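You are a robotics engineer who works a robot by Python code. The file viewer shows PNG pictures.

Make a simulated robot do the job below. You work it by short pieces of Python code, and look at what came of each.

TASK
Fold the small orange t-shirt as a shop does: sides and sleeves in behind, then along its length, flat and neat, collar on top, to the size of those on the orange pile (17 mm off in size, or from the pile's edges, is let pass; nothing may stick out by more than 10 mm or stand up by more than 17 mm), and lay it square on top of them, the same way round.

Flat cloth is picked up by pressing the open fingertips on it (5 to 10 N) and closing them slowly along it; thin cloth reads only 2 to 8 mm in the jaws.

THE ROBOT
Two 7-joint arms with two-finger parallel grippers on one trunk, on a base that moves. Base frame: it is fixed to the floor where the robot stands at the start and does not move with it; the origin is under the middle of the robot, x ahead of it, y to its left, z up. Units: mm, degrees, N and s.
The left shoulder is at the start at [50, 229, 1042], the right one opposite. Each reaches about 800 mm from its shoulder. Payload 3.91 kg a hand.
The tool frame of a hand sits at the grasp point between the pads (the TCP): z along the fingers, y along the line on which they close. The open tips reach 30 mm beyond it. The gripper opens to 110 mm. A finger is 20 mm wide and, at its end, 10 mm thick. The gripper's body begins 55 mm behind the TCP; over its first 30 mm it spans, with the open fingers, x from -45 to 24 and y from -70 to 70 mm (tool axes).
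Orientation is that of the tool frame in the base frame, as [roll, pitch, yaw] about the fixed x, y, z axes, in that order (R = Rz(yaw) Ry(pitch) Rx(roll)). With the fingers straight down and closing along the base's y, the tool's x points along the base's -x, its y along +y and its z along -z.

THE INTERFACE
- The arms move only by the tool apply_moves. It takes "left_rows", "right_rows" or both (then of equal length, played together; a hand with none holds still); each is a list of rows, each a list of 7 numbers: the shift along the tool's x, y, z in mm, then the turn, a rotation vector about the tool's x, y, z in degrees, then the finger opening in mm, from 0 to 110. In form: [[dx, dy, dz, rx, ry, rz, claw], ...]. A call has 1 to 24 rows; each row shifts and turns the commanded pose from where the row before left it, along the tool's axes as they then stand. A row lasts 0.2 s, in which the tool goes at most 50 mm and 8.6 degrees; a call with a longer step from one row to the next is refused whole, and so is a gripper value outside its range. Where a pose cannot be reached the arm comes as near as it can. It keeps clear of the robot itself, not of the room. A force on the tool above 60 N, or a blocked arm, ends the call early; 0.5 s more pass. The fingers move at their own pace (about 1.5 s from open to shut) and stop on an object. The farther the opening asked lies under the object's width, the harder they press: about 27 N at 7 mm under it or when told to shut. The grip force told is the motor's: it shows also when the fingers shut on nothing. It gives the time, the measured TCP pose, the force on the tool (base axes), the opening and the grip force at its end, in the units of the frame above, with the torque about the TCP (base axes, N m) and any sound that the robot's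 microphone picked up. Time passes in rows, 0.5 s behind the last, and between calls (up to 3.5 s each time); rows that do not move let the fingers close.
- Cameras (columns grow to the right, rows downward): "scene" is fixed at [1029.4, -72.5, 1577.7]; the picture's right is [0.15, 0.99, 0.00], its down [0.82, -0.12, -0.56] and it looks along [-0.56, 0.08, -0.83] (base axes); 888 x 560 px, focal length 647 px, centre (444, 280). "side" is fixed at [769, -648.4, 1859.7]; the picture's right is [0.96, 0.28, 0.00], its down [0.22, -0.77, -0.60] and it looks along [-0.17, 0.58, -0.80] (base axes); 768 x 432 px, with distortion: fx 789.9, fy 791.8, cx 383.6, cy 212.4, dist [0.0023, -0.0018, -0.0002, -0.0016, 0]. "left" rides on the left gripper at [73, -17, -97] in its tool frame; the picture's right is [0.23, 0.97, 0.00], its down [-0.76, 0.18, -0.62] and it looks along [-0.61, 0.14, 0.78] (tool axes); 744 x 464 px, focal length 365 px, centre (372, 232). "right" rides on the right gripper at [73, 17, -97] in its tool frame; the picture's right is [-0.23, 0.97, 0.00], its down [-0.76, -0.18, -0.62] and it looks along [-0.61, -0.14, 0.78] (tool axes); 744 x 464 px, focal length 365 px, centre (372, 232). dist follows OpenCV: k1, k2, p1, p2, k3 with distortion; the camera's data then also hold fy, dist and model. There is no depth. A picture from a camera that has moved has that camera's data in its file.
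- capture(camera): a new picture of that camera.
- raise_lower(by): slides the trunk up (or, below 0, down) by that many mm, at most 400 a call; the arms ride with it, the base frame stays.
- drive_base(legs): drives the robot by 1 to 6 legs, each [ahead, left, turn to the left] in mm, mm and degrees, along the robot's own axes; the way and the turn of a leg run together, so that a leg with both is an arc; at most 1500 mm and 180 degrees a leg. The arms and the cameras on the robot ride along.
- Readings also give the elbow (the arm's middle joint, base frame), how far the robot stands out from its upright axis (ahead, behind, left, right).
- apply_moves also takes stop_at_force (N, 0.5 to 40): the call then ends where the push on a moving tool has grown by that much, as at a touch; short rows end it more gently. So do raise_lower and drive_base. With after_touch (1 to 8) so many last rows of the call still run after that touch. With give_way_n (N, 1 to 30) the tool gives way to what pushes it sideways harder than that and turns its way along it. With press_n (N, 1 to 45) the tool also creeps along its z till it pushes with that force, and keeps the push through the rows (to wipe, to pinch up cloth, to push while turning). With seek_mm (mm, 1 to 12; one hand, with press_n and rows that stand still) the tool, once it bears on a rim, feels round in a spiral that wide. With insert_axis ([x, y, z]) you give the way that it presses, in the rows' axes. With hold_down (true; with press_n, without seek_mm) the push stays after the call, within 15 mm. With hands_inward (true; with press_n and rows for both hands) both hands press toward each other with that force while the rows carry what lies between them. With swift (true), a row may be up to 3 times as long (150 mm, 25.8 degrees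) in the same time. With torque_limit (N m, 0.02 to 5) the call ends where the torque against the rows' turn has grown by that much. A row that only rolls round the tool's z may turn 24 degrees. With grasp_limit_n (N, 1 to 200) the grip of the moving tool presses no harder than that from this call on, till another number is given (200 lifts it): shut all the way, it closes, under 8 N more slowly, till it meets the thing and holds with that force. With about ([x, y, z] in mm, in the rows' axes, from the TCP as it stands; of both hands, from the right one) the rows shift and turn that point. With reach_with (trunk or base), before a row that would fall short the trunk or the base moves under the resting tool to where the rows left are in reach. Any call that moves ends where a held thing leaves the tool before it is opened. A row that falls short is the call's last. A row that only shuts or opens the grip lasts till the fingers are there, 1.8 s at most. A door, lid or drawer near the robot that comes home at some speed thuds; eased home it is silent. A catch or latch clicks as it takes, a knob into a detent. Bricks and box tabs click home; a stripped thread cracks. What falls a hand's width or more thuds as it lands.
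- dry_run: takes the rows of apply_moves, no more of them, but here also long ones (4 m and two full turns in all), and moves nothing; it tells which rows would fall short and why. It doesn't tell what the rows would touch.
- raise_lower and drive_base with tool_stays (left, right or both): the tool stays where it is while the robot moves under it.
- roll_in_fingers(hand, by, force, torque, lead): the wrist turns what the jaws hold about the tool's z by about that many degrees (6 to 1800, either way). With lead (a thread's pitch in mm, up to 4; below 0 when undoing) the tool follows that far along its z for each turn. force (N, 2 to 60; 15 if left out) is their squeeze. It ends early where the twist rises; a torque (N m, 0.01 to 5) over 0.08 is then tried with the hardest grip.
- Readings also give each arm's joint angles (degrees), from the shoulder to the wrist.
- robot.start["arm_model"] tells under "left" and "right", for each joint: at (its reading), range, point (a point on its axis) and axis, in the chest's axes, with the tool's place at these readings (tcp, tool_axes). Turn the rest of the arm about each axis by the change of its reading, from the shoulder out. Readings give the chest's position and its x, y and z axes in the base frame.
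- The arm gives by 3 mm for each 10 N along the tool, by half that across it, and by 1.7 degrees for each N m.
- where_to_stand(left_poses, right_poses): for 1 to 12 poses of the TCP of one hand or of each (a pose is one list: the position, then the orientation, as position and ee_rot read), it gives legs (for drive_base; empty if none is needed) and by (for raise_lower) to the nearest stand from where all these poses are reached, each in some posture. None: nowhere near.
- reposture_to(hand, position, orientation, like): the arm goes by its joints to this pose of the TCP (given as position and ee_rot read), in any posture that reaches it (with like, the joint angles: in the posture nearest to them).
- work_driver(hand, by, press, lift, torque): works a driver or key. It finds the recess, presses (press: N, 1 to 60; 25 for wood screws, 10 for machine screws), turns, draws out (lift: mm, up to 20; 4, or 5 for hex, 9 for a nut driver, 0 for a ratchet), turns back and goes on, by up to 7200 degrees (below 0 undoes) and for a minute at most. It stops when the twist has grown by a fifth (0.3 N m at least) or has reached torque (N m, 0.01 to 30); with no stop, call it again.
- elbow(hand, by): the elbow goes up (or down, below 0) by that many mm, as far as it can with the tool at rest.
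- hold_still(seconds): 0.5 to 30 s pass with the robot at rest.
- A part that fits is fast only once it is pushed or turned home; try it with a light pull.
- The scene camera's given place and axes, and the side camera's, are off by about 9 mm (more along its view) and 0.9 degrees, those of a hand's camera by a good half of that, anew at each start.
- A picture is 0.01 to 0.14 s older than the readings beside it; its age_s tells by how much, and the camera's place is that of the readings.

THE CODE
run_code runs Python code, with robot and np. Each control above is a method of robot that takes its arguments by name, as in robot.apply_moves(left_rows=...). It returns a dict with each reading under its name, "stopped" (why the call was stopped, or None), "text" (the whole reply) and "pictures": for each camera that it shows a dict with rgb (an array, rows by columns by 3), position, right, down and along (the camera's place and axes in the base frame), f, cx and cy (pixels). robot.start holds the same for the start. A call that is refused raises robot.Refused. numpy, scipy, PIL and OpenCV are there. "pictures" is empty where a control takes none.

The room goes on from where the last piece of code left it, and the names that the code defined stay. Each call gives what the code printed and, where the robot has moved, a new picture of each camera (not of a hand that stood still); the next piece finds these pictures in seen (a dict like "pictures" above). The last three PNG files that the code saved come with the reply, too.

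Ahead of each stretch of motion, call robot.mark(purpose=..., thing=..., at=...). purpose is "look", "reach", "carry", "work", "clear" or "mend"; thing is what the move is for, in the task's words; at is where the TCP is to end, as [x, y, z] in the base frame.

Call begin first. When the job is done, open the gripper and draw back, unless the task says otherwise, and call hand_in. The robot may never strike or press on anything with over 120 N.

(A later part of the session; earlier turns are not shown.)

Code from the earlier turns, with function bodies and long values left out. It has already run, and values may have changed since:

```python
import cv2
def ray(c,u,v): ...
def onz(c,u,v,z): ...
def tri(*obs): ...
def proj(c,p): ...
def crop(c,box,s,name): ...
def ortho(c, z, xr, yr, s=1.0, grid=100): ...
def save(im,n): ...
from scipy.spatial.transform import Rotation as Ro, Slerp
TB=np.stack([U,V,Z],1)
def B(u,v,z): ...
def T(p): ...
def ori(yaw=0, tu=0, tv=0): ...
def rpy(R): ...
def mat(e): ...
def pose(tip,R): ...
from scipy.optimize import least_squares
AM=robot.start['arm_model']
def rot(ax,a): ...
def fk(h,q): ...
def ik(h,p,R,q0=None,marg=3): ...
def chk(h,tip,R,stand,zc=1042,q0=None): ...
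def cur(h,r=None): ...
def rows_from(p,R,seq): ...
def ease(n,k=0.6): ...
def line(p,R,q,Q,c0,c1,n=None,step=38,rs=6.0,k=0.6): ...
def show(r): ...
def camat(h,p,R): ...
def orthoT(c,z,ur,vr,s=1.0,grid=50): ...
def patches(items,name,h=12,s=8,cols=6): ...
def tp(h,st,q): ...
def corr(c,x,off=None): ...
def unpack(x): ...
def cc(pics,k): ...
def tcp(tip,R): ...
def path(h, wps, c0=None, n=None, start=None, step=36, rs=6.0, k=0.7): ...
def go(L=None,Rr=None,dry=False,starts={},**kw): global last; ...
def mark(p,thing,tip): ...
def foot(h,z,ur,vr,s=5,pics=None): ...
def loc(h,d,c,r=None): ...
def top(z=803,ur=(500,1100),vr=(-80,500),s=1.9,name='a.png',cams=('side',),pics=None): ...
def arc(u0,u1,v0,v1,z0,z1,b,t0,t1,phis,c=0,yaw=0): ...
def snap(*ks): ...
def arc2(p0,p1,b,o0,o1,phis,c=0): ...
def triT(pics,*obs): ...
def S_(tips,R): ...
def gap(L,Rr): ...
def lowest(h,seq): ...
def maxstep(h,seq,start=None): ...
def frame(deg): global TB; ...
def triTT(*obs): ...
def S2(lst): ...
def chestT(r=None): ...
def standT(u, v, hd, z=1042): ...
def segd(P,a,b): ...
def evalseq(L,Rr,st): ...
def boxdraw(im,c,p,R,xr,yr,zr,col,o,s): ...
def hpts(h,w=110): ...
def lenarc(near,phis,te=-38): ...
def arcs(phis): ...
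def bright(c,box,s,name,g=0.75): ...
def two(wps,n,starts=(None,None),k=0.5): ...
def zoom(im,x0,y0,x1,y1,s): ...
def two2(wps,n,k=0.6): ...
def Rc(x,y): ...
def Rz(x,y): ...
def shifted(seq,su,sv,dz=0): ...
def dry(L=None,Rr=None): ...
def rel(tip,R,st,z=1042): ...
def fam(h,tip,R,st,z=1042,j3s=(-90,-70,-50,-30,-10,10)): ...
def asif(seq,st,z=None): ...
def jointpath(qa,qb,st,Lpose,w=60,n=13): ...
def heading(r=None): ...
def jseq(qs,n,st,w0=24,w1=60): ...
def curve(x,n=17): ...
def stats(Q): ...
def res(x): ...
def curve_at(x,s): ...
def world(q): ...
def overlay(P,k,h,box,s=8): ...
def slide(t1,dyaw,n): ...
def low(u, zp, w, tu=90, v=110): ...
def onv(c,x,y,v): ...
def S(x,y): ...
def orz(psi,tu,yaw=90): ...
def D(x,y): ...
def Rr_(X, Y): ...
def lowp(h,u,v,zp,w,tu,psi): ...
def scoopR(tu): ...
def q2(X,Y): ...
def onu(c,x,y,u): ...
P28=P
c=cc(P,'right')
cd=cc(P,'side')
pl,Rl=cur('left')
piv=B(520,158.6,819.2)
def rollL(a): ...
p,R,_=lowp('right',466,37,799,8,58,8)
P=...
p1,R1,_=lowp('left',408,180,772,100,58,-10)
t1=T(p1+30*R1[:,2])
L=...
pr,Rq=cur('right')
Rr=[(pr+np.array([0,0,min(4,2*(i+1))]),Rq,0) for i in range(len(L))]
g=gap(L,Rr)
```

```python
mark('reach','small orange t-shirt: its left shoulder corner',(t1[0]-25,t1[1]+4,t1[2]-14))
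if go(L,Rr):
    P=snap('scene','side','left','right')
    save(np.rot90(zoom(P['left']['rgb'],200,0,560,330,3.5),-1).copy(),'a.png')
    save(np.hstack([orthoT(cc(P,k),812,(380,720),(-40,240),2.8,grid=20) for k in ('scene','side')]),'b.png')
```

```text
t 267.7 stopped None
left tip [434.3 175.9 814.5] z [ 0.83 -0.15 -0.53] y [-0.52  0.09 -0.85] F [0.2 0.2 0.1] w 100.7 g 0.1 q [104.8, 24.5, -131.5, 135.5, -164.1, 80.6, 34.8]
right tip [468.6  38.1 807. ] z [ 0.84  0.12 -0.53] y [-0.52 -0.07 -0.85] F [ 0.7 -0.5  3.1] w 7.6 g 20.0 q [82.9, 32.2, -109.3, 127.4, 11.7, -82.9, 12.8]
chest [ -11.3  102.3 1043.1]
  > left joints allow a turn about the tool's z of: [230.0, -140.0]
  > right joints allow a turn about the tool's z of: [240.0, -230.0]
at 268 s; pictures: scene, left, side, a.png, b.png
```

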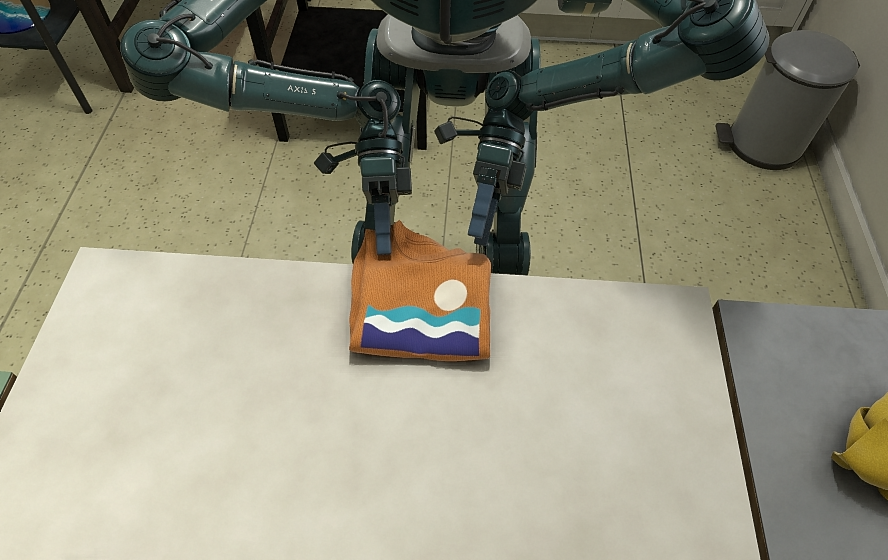

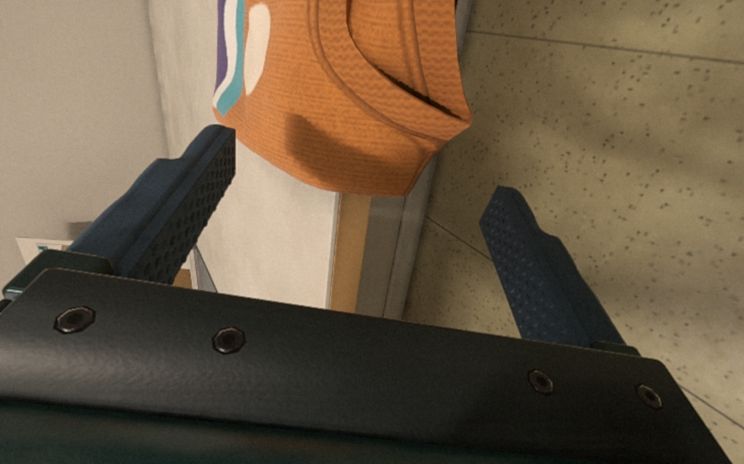

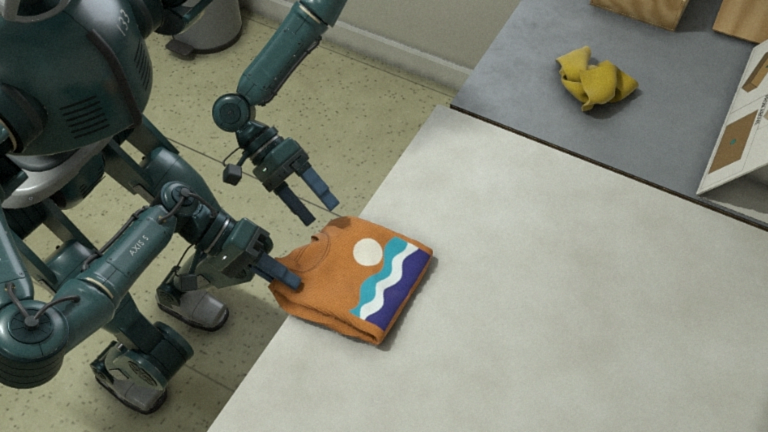

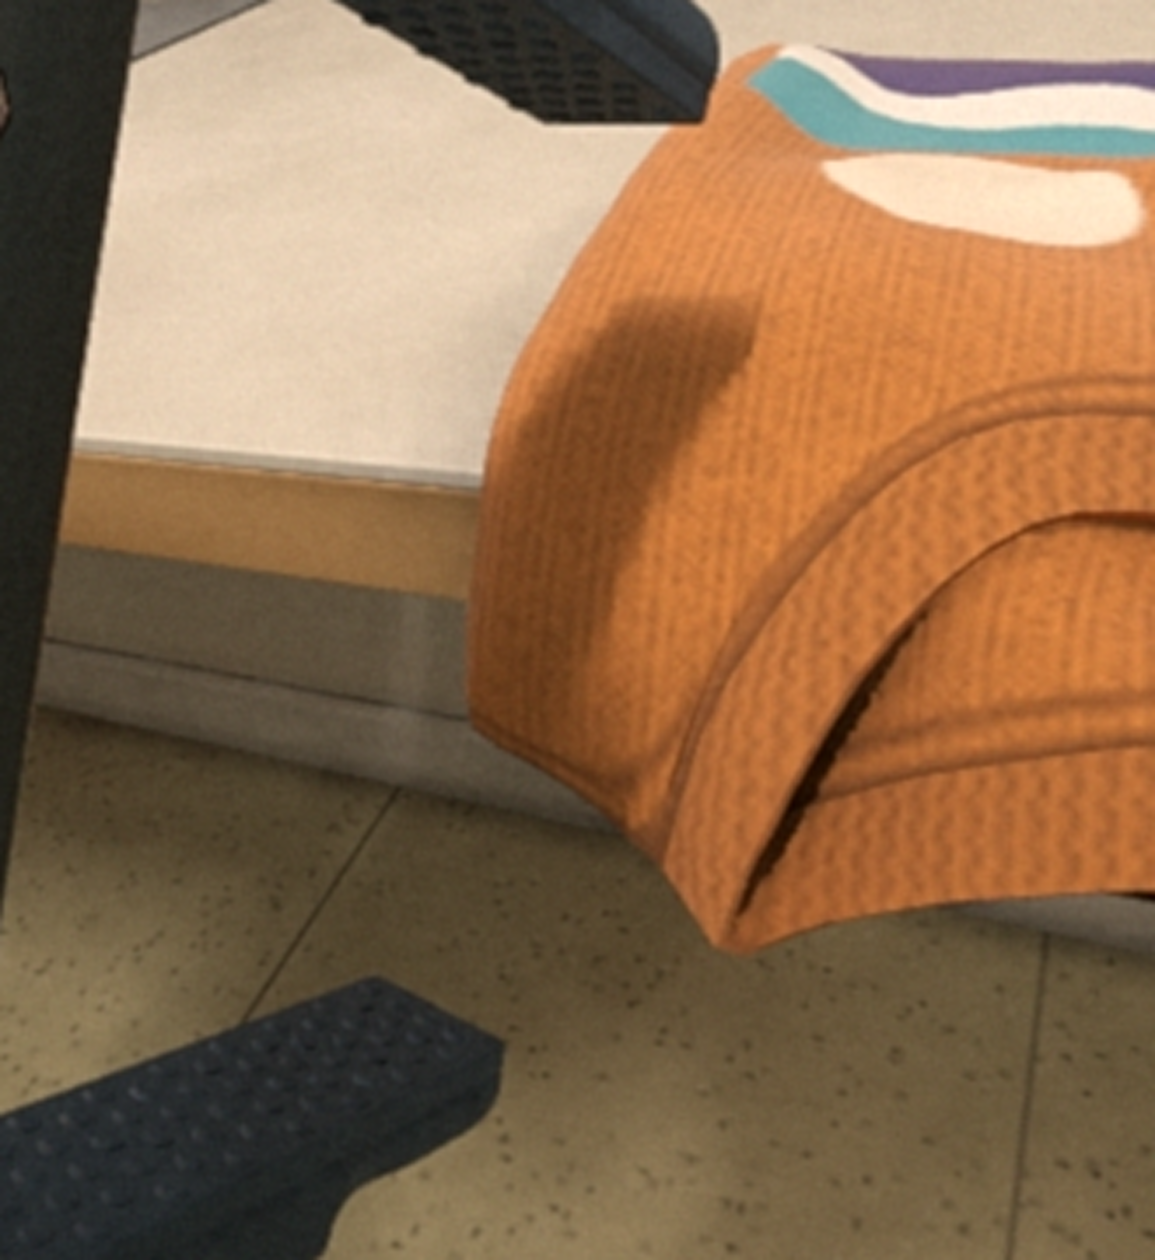

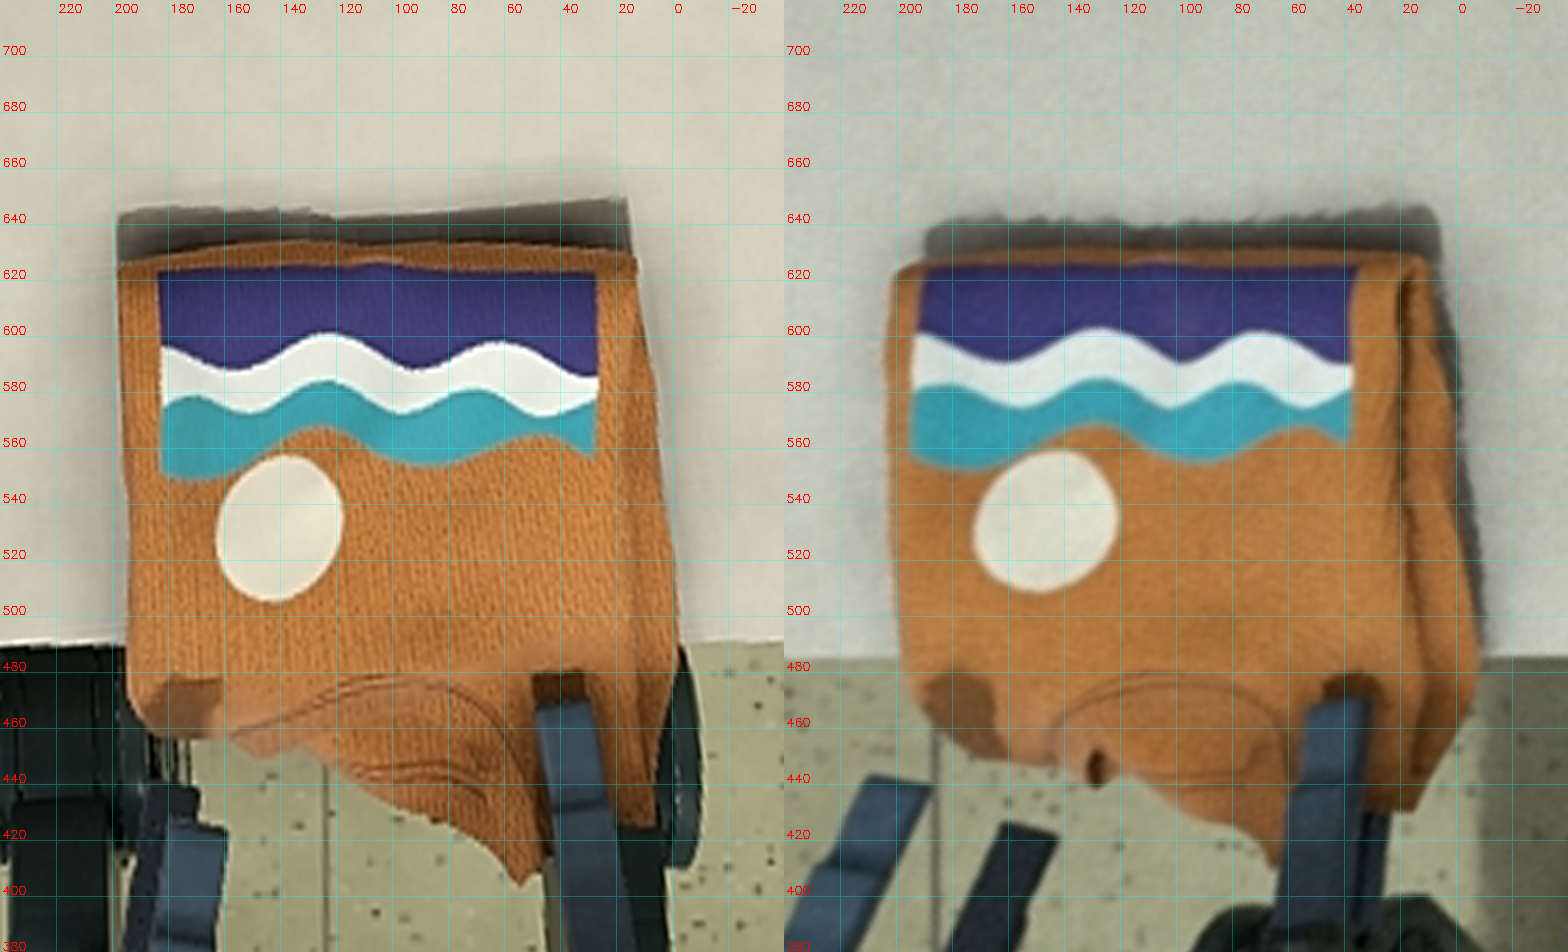

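```python
P29=P
z1=np.rot90(zoom(P['right']['rgb'],390,190,490,320,9),-1)
z2=np.rot90(zoom(P28['right']['rgb'],430,190,530,320,9),-1)
save(np.clip(np.vstack([z1,z2]).astype(float)*1.6,0,255).astype(np.uint8),'a.png')
cl=cc(P,'left');print(T(cl['position']),T(cc(P,'right')['position']))
for n,xy in[('shoulder corner',(406,196)),('tip',(471,124)),('edge',(338,192))]:
    print(n,[onv(cl,*xy,v).tolist() for v in((190,195,200) if n!='tip' else (145,150,155))])
```

```text
[325.24 122.32 892.27] [361.46 -52.14 854.38]
shoulder corner [[441.5, 190.0, 784.5], [450.1, 195.0, 776.6], [458.7, 200.0, 768.6]]
tip [[401.2, 145.0, 801.2], [418.0, 150.0, 781.1], [434.7, 155.0, 761.0]]
edge [[454.6, 190.0, 813.7], [464.1, 195.0, 807.9], [473.7, 200.0, 802.1]]
at 268 s; pictures: a.png
```

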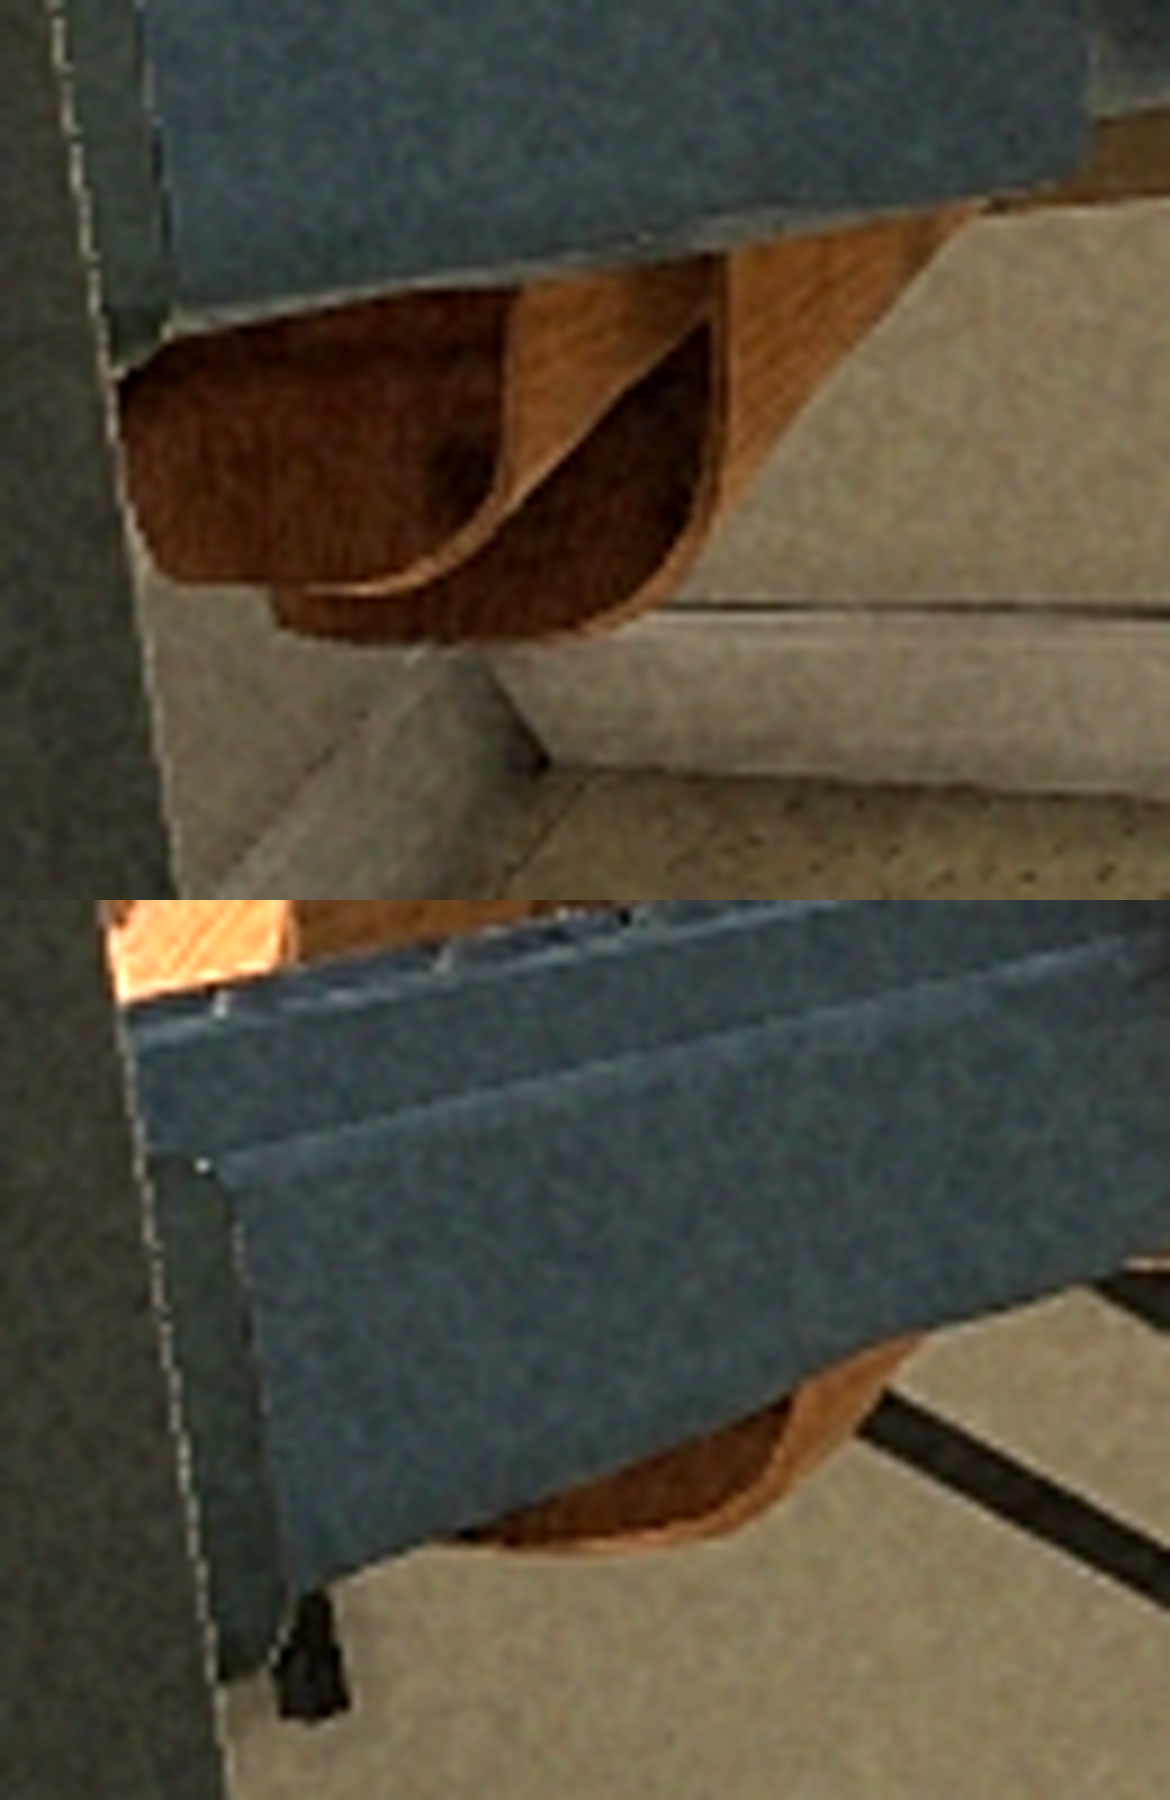

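```python
c=cc(P,'right')
for n,(X,Y) in dict(lowest=(470,645),outer=(700,530),end=(275,610),inner_end=(160,580),edge=(985,205)).items():
    x,y=390+Y/9,190+(1170-X)/9
    print(n,[onv(c,x,y,v).tolist() for v in(120,150,170,190)])
p,e=tri((cl,471,124),(cc(P,'side'),317.5,240));print('tip',T(p).round(1),e)
o=zoom(P['left']['rgb'],300,60,520,260,5).copy()
for u in range(430,490,10):
  for z in range(750,820,10):
    x,y=proj(cl,B(u,193,z))[0];X,Y=int((x+.5-300)*5),int((y+.5-60)*5);cv2.circle(o,(X,Y),3,(0,255,255) if u!=480 else (255,0,0),-1)
    if z%20==0 and u in(430,480): cv2.putText(o,f'{u},{z}',(X+3,Y-3),0,0.45,(255,255,255),1)
save(o,'a.png')
```

```text
lowest [[462.3, 120.0, 755.8], [479.9, 150.0, 738.7], [491.6, 170.0, 727.2], [503.3, 190.0, 715.8]]
outer [[482.7, 120.0, 747.8], [503.8, 150.0, 729.3], [517.9, 170.0, 716.9], [532.0, 190.0, 704.5]]
end [[452.1, 120.0, 768.1], [467.9, 150.0, 753.0], [478.5, 170.0, 743.0], [489.0, 190.0, 733.0]]
inner_end [[446.9, 120.0, 775.2], [461.8, 150.0, 761.4], [471.8, 170.0, 752.2], [481.7, 190.0, 743.0]]
edge [[521.9, 120.0, 746.6], [549.8, 150.0, 727.8], [568.5, 170.0, 715.3], [587.1, 190.0, 702.7]]
tip [432.  154.1 764.1] [0.1, 0.1]
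at 268 s; pictures: a.png
```

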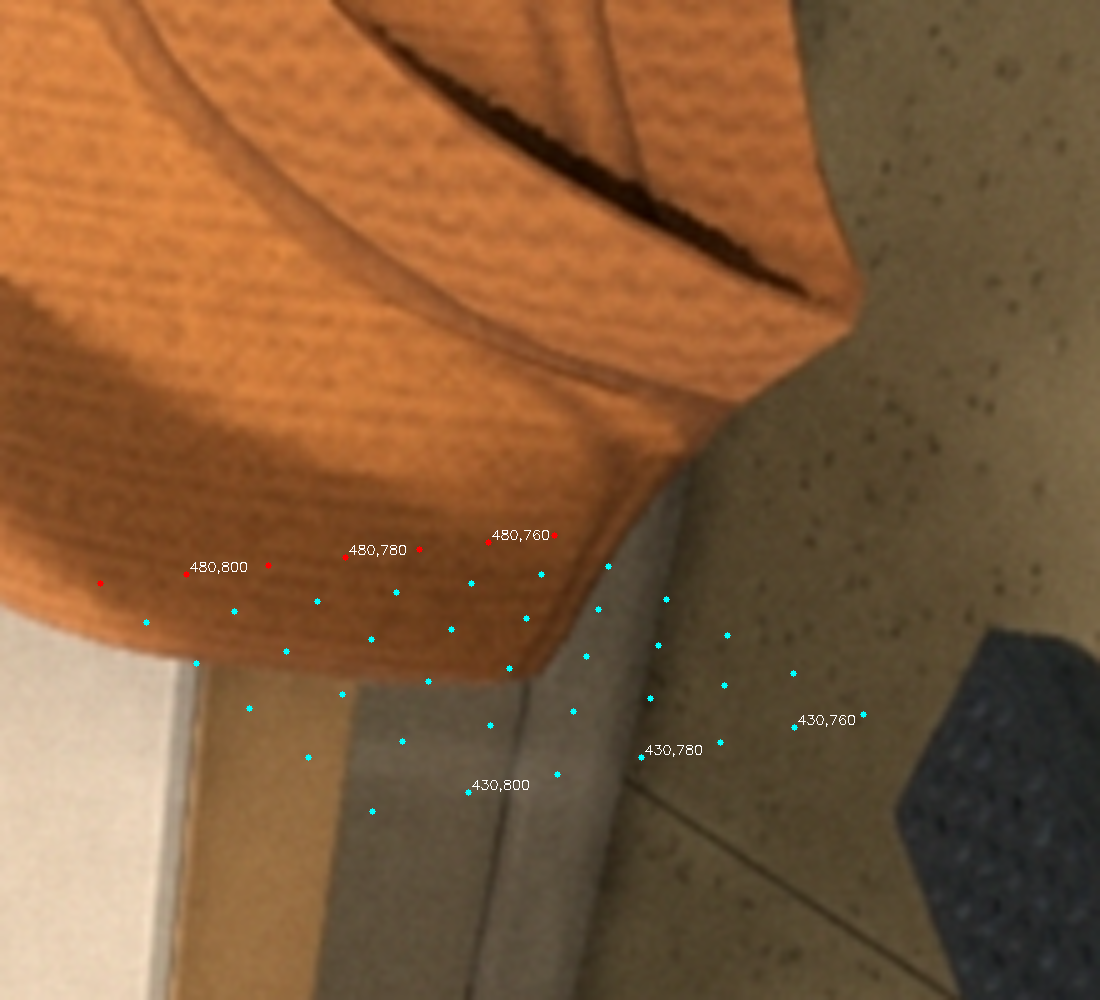

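```python
sc=[(420,176,767,106),(440,172,758,110),(460,168,749,110),(477,165,741,110),(486,164,738,110),(488,164,746,110),(481,164,751,108),(474.5,164,757,102),(469,164.5,765,92),(465.5,165,774,80),(464.5,165.5,784,67),(465.5,166,793,55),(466.5,166,799,44)]
L=[lowp('left',*a,58,-10) for a in sc];g=gap(L,[(*cur('right'),8)]*len(L));print(maxstep('left',L),g)
mark('reach','small orange t-shirt: scoop up its left shoulder corner',(453,168,804))
if g.min()>=14 and go(L,None):
    P=snap('scene','side','left','right')
    save(np.rot90(zoom(P['left']['rgb'],200,0,560,330,3.5),-1).copy(),'a.png')
    save(np.hstack([orthoT(cc(P,k),812,(380,720),(-40,240),2.8,grid=20) for k in ('scene','side')]),'b.png')
```

```text
(np.float64(22.7), np.float64(0.4)) [24. 17. 11.  4.  6.  8.  6.  7. 11. 11. 13. 13. 14.]
at 268 s; pictures: none, as the robot has not moved
```

```python
ps=[-14,-17,-19]+[-19]*10
sc=[(420,177,767,106),(440,173,758,110),(460,168,749,110),(477,164,741,110),(486,162,738,110),(488,162,746,110),(481,162,751,108),(474.5,162,757,102),(469,162.5,765,92),(465.5,163,774,80),(464.5,163.5,784,67),(465.5,164,793,55),(466.5,164,799,44)]
L=[lowp('left',*a,58,q) for a,q in zip(sc,ps)];g=gap(L,[(*cur('right'),8)]*len(L));print(maxstep('left',L),g)
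mark('reach','small orange t-shirt: scoop up its left shoulder corner',(453,168,804))
if g.min()>=14 and go(L,None):
    P=snap('scene','side','left','right')
    save(np.rot90(zoom(P['left']['rgb'],200,0,560,330,3.5),-1).copy(),'a.png')
    save(np.hstack([orthoT(cc(P,k),812,(380,720),(-40,240),2.8,grid=20) for k in ('scene','side')]),'b.png')
```

```text
(np.float64(22.7), np.float64(3.9)) [32. 26. 22. 17. 15. 16. 16. 18. 20. 22. 25. 27. 28.]
DRY: left hand would fall short: row 2, 3 (row 2: joint 3, 5 at its end (1 is at the shoulder); short by 23.0 mm and 3.0 degrees; another posture of the arm reaches the last pose; with reach_with the robot looks for a place from which the rows are in reach)
at 268 s; pictures: scene, side
```

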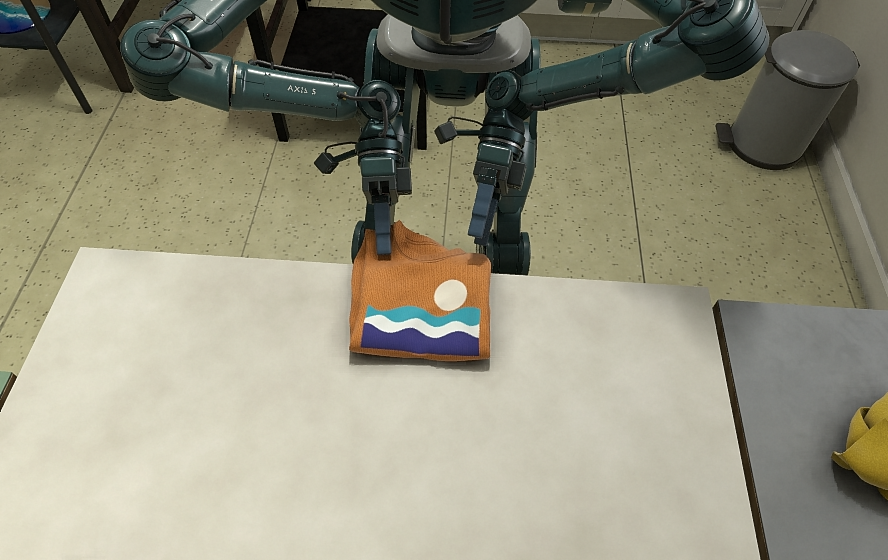

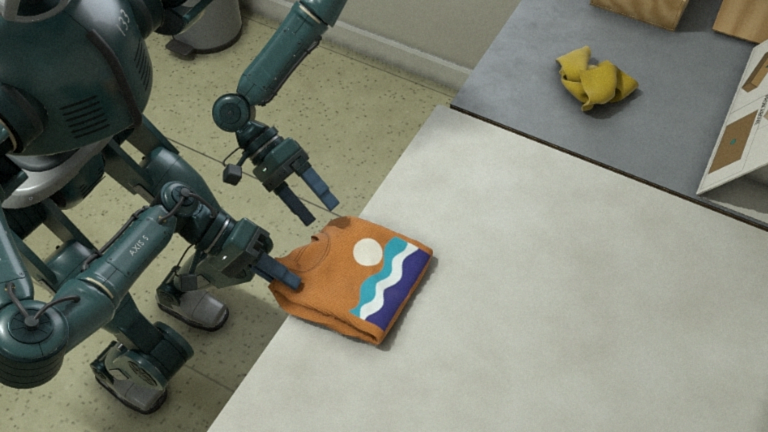

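```python
for tu,psi,lag in[(56,-19,2),(54,-19,2),(52,-19,2),(54,-17,2),(56,-19,0)]:
    ps=[-10+(psi+10)*min(1,(i+1)/(3+lag)) for i in range(len(sc))];ts=[56.5 if tu<56.5 else tu]+[tu]*(len(sc)-1);ts[0]=(58+tu)/2
    L=[lowp('left',*a,t,q) for a,q,t in zip(sc,ps,ts)];g=gap(L,[(*cur('right'),8)]*len(L))
    up=[T(p+30*R[:,2]-R[:,1]*w/2).round(0).tolist() for p,R,w in L[3:6]]
    print(tu,psi,lag,g.min(),up,dry(L,None)[:150])
for q,e,w in fam('left',T(L[4][0]+30*L[4][1][:,2]),orz(-19,55),(-11.3,102.3,0),j3s=(-145,-135,-125,-110,-95)):
    if q[5]>0: print(q,e,w)
```

```text
56 -19 2 13.0 [[536.0, 146.0, 832.0], [544.0, 142.0, 829.0], [546.0, 142.0, 837.0]] left hand would fall short: row 4, 5 (row 4: joint 5 at its end (1 is at the shoulder); short by 19.0 mm and 2.0 degrees; another posture of the arm r
54 -19 2 12.0 [[539.0, 145.0, 830.0], [547.0, 141.0, 827.0], [549.0, 141.0, 835.0]] every row is in reach
52 -19 2 12.0 [[542.0, 144.0, 828.0], [550.0, 140.0, 825.0], [552.0, 140.0, 833.0]] every row is in reach
54 -17 2 10.0 [[539.0, 147.0, 830.0], [548.0, 143.0, 827.0], [550.0, 143.0, 835.0]] every row is in reach
56 -19 0 13.0 [[535.0, 144.0, 832.0], [544.0, 142.0, 829.0], [546.0, 142.0, 837.0]] left hand would fall short: row 3 (row 3: joint 3, 5 at its end (1 is at the shoulder); short by 23.0 mm and 3.0 degrees; another posture of the arm r
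at 268 s; pictures: scene, side
```

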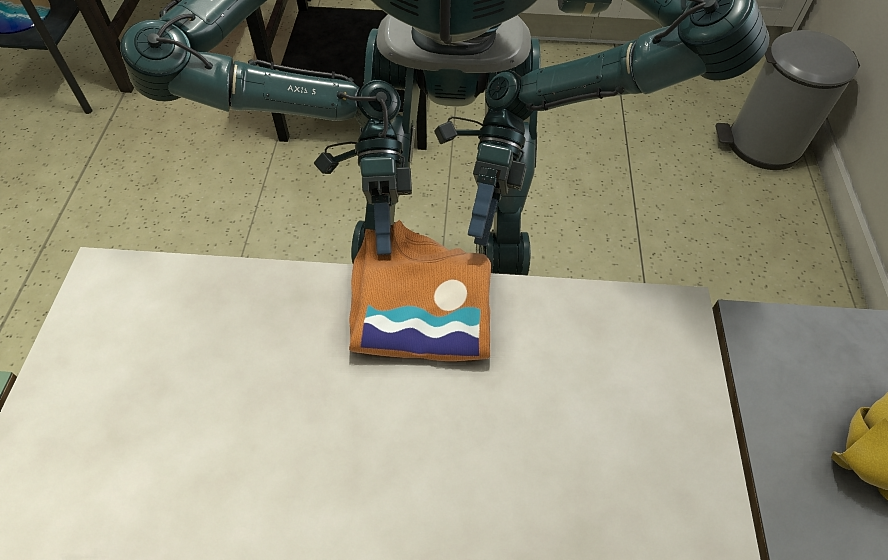

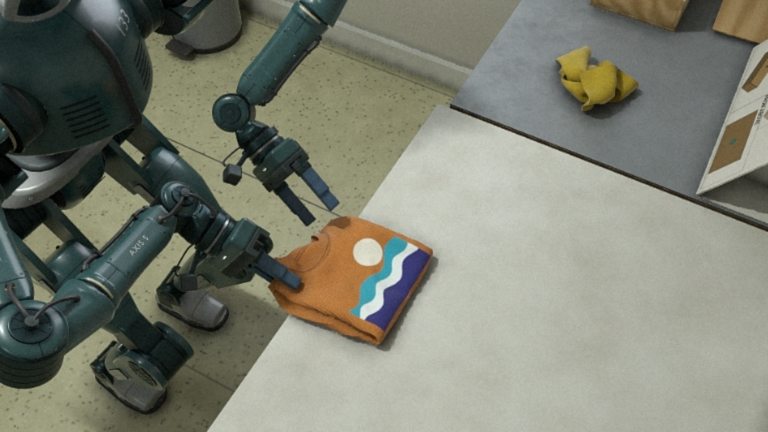

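```python
def famA(h,p,R,st,z,j3s,sgn):
    c,A=standT(*st,z=z);p=A.T@(p-c);Q=A.T@R;lo,hi=np.array(AM[h]['range']).T;lo=lo-40;hi=hi+40;ii=[0,1,3,4,5,6];out=[]
    for j3 in j3s:
        def f(x):
            a,b,_=fk(h,np.r_[x[:2],j3,x[2:]]);return np.r_[a-p,Ro.from_matrix(b@Q.T).as_rotvec()*300]
        r=least_squares(f,[90,20,100,-140,70,0] if sgn>0 else [90,20,100,30,-70,0],bounds=(lo[ii],hi[ii]),max_nfev=60)
        q=np.r_[r.x[:2],j3,r.x[2:]];out.append((q.round(0).astype(int).tolist(),round(np.linalg.norm(r.fun)),round(fk(h,q)[2][3][2]+z)))
    return out
p,R,_=lowp('left',486,162,738,110,58,-19)
for z in(1042,960,900):
    print(z,famA('left',p,R,(-11.3,102.3,0),z,(-130,-110,-90),1))
print('pile')
for z in(1042,980):
  for su in(370,400):
    for tip,tu in[((1120,-120,1035),50),((975,-120,880),56)]:
        R=orz(-15,tu);print(z,su,tip,famA('left',tcp(tip,R),R,(su,-183,0),z,(-120,-100),1))
```

```text
1042 [([100, 26, -130, 118, -170, 58, 25], 0, 1078), ([83, 35, -110, 118, -170, 61, 5], 0, 1001), ([65, 38, -90, 118, -171, 64, -12], 0, 932)]
960 [([116, 27, -130, 123, -156, 55, 22], 0, 1070), ([97, 36, -110, 123, -155, 62, 3], 0, 987), ([79, 39, -90, 123, -157, 69, -13], 0, 911)]
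900 [([127, 27, -130, 124, -145, 50, 19], 0, 1061), ([109, 36, -110, 124, -143, 61, 1], 0, 978), ([90, 39, -90, 124, -145, 70, -13], 0, 901)]
pile
1042 370 (1120, -120, 1035) [([117, 9, -120, 51, -76, 43, -61], 0, 1171), ([108, 12, -100, 51, -95, 51, -60], 0, 1136)]
1042 370 (975, -120, 880) [([108, 29, -120, 106, -144, 49, 4], 0, 1121), ([92, 34, -100, 106, -146, 58, -12], 0, 1050)]
1042 400 (1120, -120, 1035) [([120, 14, -120, 64, -83, 42, -51], 0, 1187), ([110, 18, -100, 64, -100, 53, -51], 0, 1143)]
1042 400 (975, -120, 880) [([109, 31, -120, 113, -146, 53, 7], 0, 1124), ([92, 36, -100, 113, -148, 62, -9], 0, 1049)]
980 370 (1120, -120, 1035) [([120, 5, -120, 41, -66, 49, -70], 0, 1128), ([114, 8, -100, 41, -87, 56, -68], 0, 1101)]
980 370 (975, -120, 880) [([118, 29, -120, 106, -132, 48, -2], 0, 1102), ([102, 34, -100, 106, -135, 59, -15], 0, 1031)]
980 400 (1120, -120, 1035) [([125, 11, -120, 56, -73, 47, -60], 0, 1147), ([116, 14, -100, 56, -91, 57, -58], 0, 1110)]
980 400 (975, -120, 880) [([120, 31, -120, 113, -134, 51, 2], 0, 1107), ([102, 36, -100, 113, -137, 62, -12], 0, 1033)]
at 268 s; pictures: none, as the robot has not moved
```

```python
mark('reach','small orange t-shirt: its left shoulder corner',(409,180,800))
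last=robot.raise_lower(by=-90,tool_stays='both',stop_at_force=14);show(last)
ps=[-14,-18,-20]+[-20]*10
L=[lowp('left',*a,58,q) for a,q in zip(sc,ps)];g=gap(L,[(*cur('right'),8)]*len(L));print(maxstep('left',L),g)
mark('reach','small orange t-shirt: scoop up its left shoulder corner',(453,168,804))
if last['stopped'] is None and g.min()>=14 and go(L,None):
    P=snap('scene','side','left','right')
    save(np.rot90(zoom(P['left']['rgb'],200,0,560,330,3.5),-1).copy(),'a.png')
    save(np.hstack([orthoT(cc(P,k),812,(380,720),(-40,240),2.8,grid=20) for k in ('scene','side')]),'b.png')
```

```text
t 273.7 stopped None
left tip [434.  175.8 814.5] z [ 0.83 -0.15 -0.53] y [-0.53  0.09 -0.84] F [0.3 0.2 0.2] w 100.7 g 0.1 q [118.8, 29.5, -122.5, 140.2, -146.3, 76.5, 27.1]
right tip [468.6  37.8 807.3] z [ 0.84  0.12 -0.53] y [-0.52 -0.07 -0.85] F [0.6 0.4 3.2] w 7.6 g 19.4 q [93.4, 34.0, -100.5, 132.2, 27.8, -85.8, 7.3]
chest [-11.3 102.  954.9]
(np.float64(22.6), np.float64(4.0)) [32. 28. 24. 18. 16. 17. 18. 20. 22. 24. 27. 29. 30.]
t 276.6 stopped None
left tip [477.4 160.5 817.8] z [ 0.8  -0.29 -0.53] y [-0.49  0.18 -0.85] F [0.1 0.2 0.2] w 44.2 g 0.2 q [117.2, 35.1, -122.4, 132.2, -149.9, 59.9, 13.8]
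right tip [468.6  37.8 807.4] z [ 0.84  0.12 -0.53] y [-0.52 -0.07 -0.85] F [0.5 0.6 3. ] w 7.6 g 19.8 q [93.7, 34.0, -100.2, 132.3, 28.2, -85.8, 7.1]
chest [-11.5 102.2 952.2]
  > left joints allow a turn about the tool's z of: [220.0, -220.0]
at 277 s; pictures: scene, left, side, a.png, b.png
```

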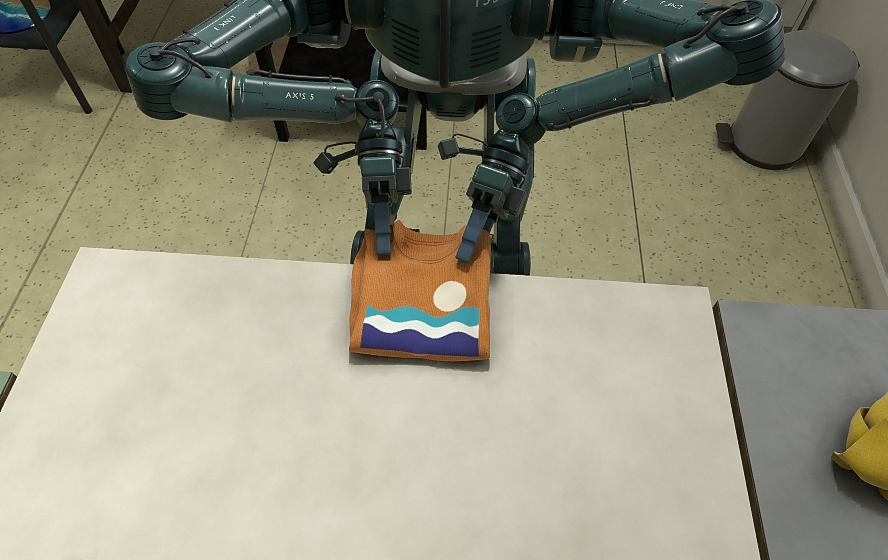

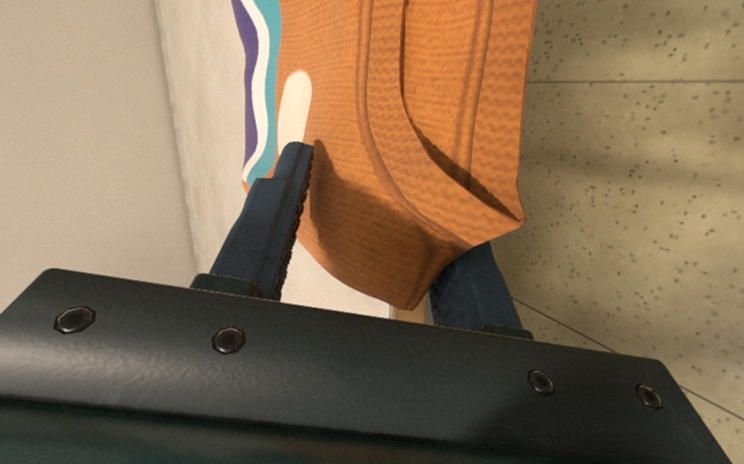

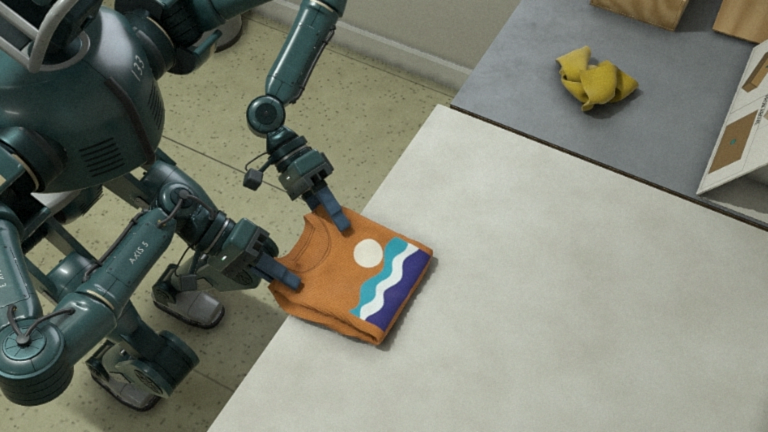

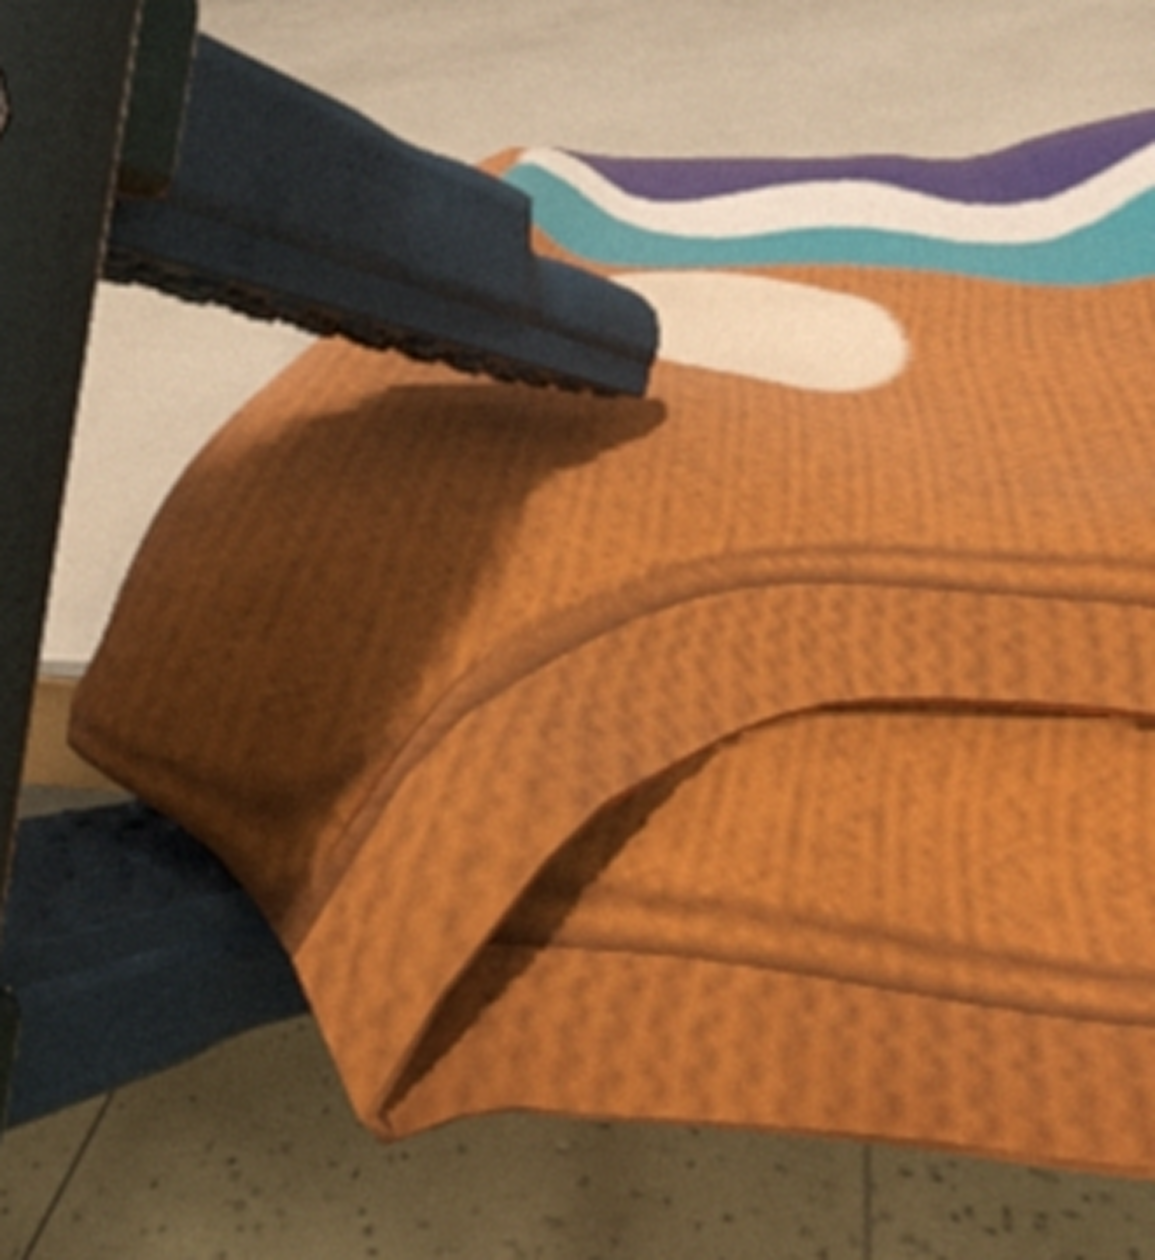

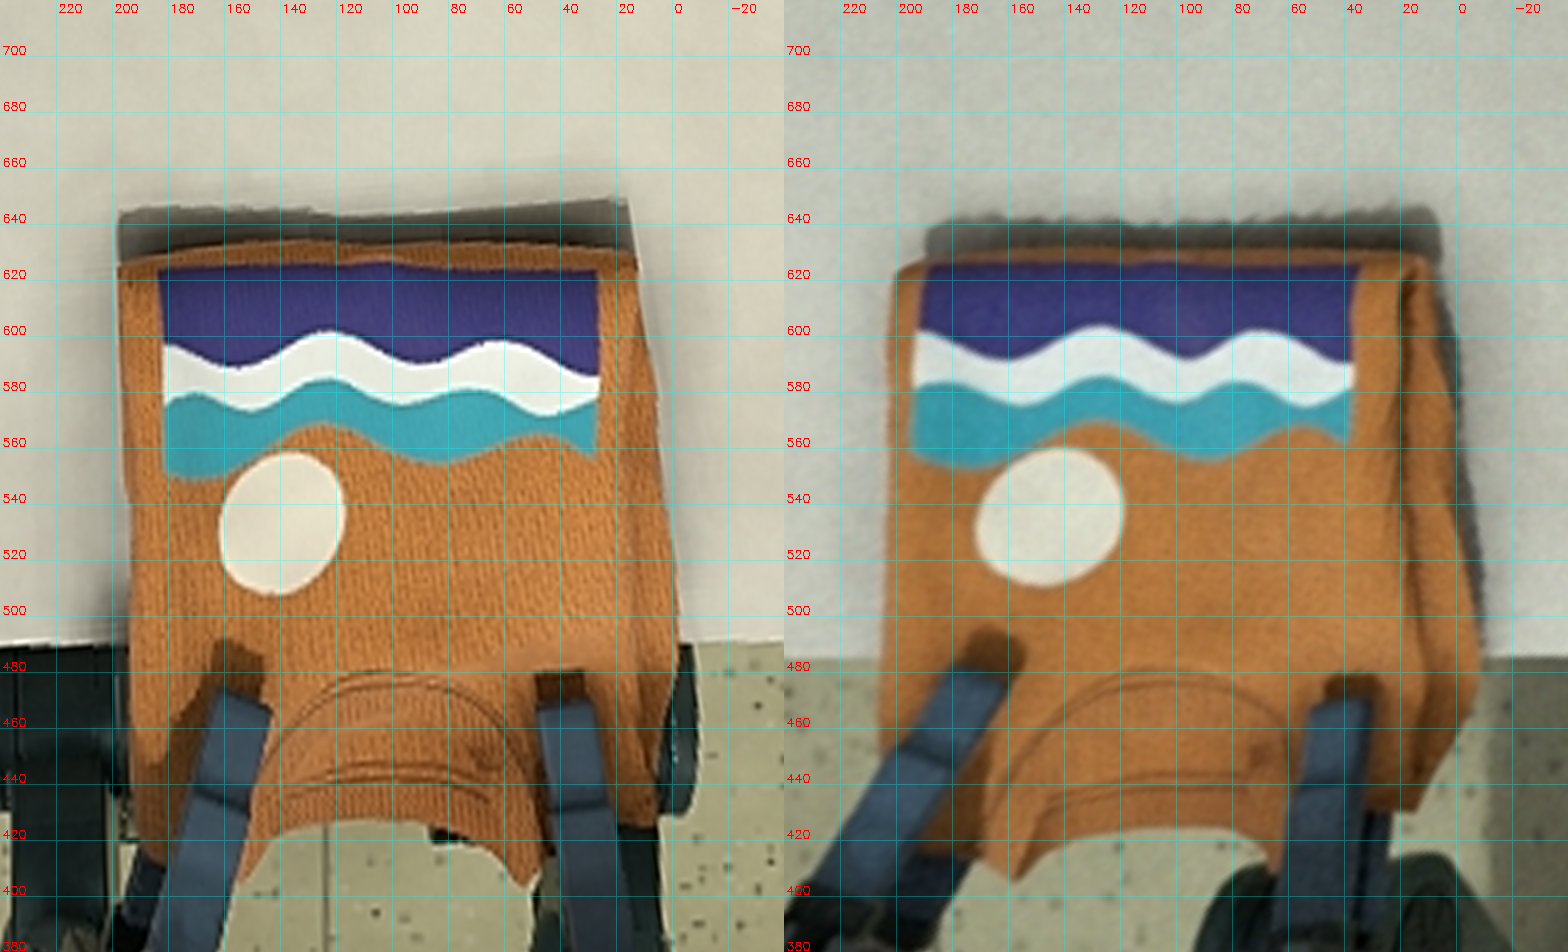

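```python
P30=P
z1=np.rot90(zoom(P['right']['rgb'],300,150,500,320,6),-1)
save(np.clip(z1.astype(float)*1.5,0,255).astype(np.uint8),'a.png')
save(P['right']['rgb'],'b.png')
```

```text
at 277 s; pictures: a.png, b.png
```

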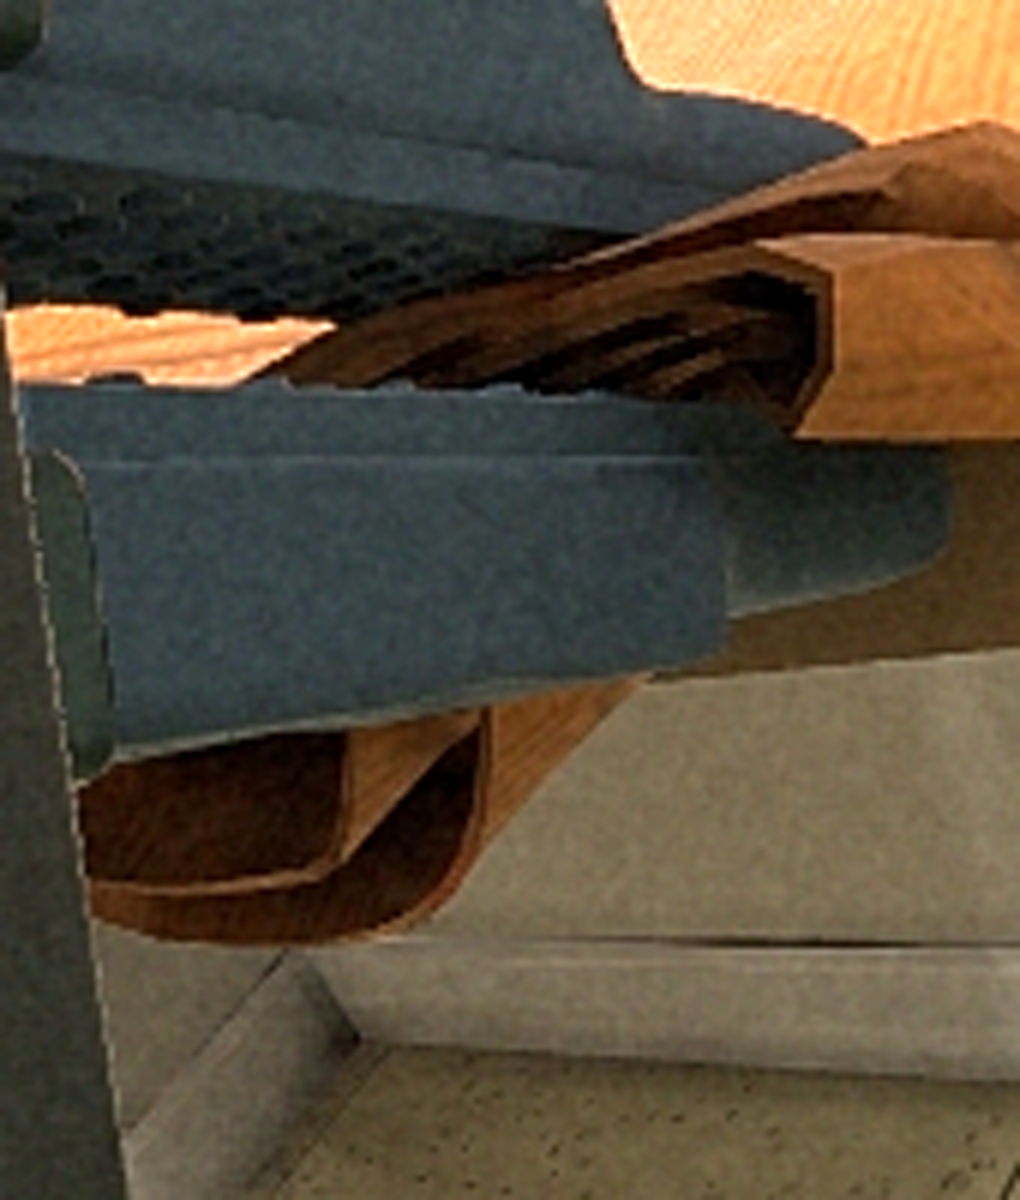

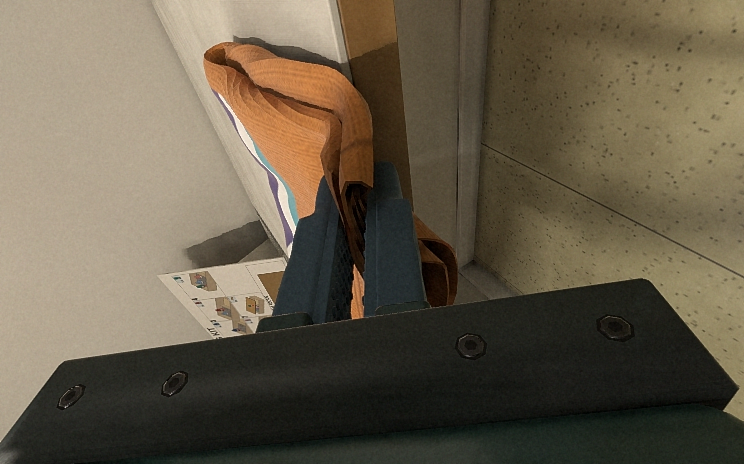

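```python
L=[lowp('left',466.5,v,800,44,58,-20) for v in(166,169,172,175,176.5)]
mark('mend','small orange t-shirt: draw the hem corner out under the shoulder',(453,181,804))
if go(L,None):
    P=snap('scene','side','left','right')
    z1=np.rot90(zoom(P['right']['rgb'],300,150,500,320,6),-1)
    save(np.clip(z1.astype(float)*1.5,0,255).astype(np.uint8),'a.png')
    save(np.hstack([orthoT(cc(P,k),812,(380,720),(-40,240),2.8,grid=20) for k in ('scene','side')]),'b.png')
```

```text
t 278.1 stopped None
left tip [477.9 172.  818.6] z [ 0.8  -0.29 -0.53] y [-0.49  0.18 -0.85] F [-0.1 -0.   0.2] w 44.2 g 0.0 q [117.8, 37.7, -123.1, 133.0, -150.3, 58.7, 12.4]
right tip [468.6  37.7 807.4] z [ 0.84  0.12 -0.53] y [-0.52 -0.07 -0.85] F [0.3 0.7 3.3] w 7.6 g 20.0 q [93.7, 34.0, -100.2, 132.3, 28.2, -85.8, 7.1]
chest [-11.5 102.2 952.2]
  > left joints allow a turn about the tool's z of: [210.0, -230.0]
at 278 s; pictures: scene, left, side, a.png, b.png
```

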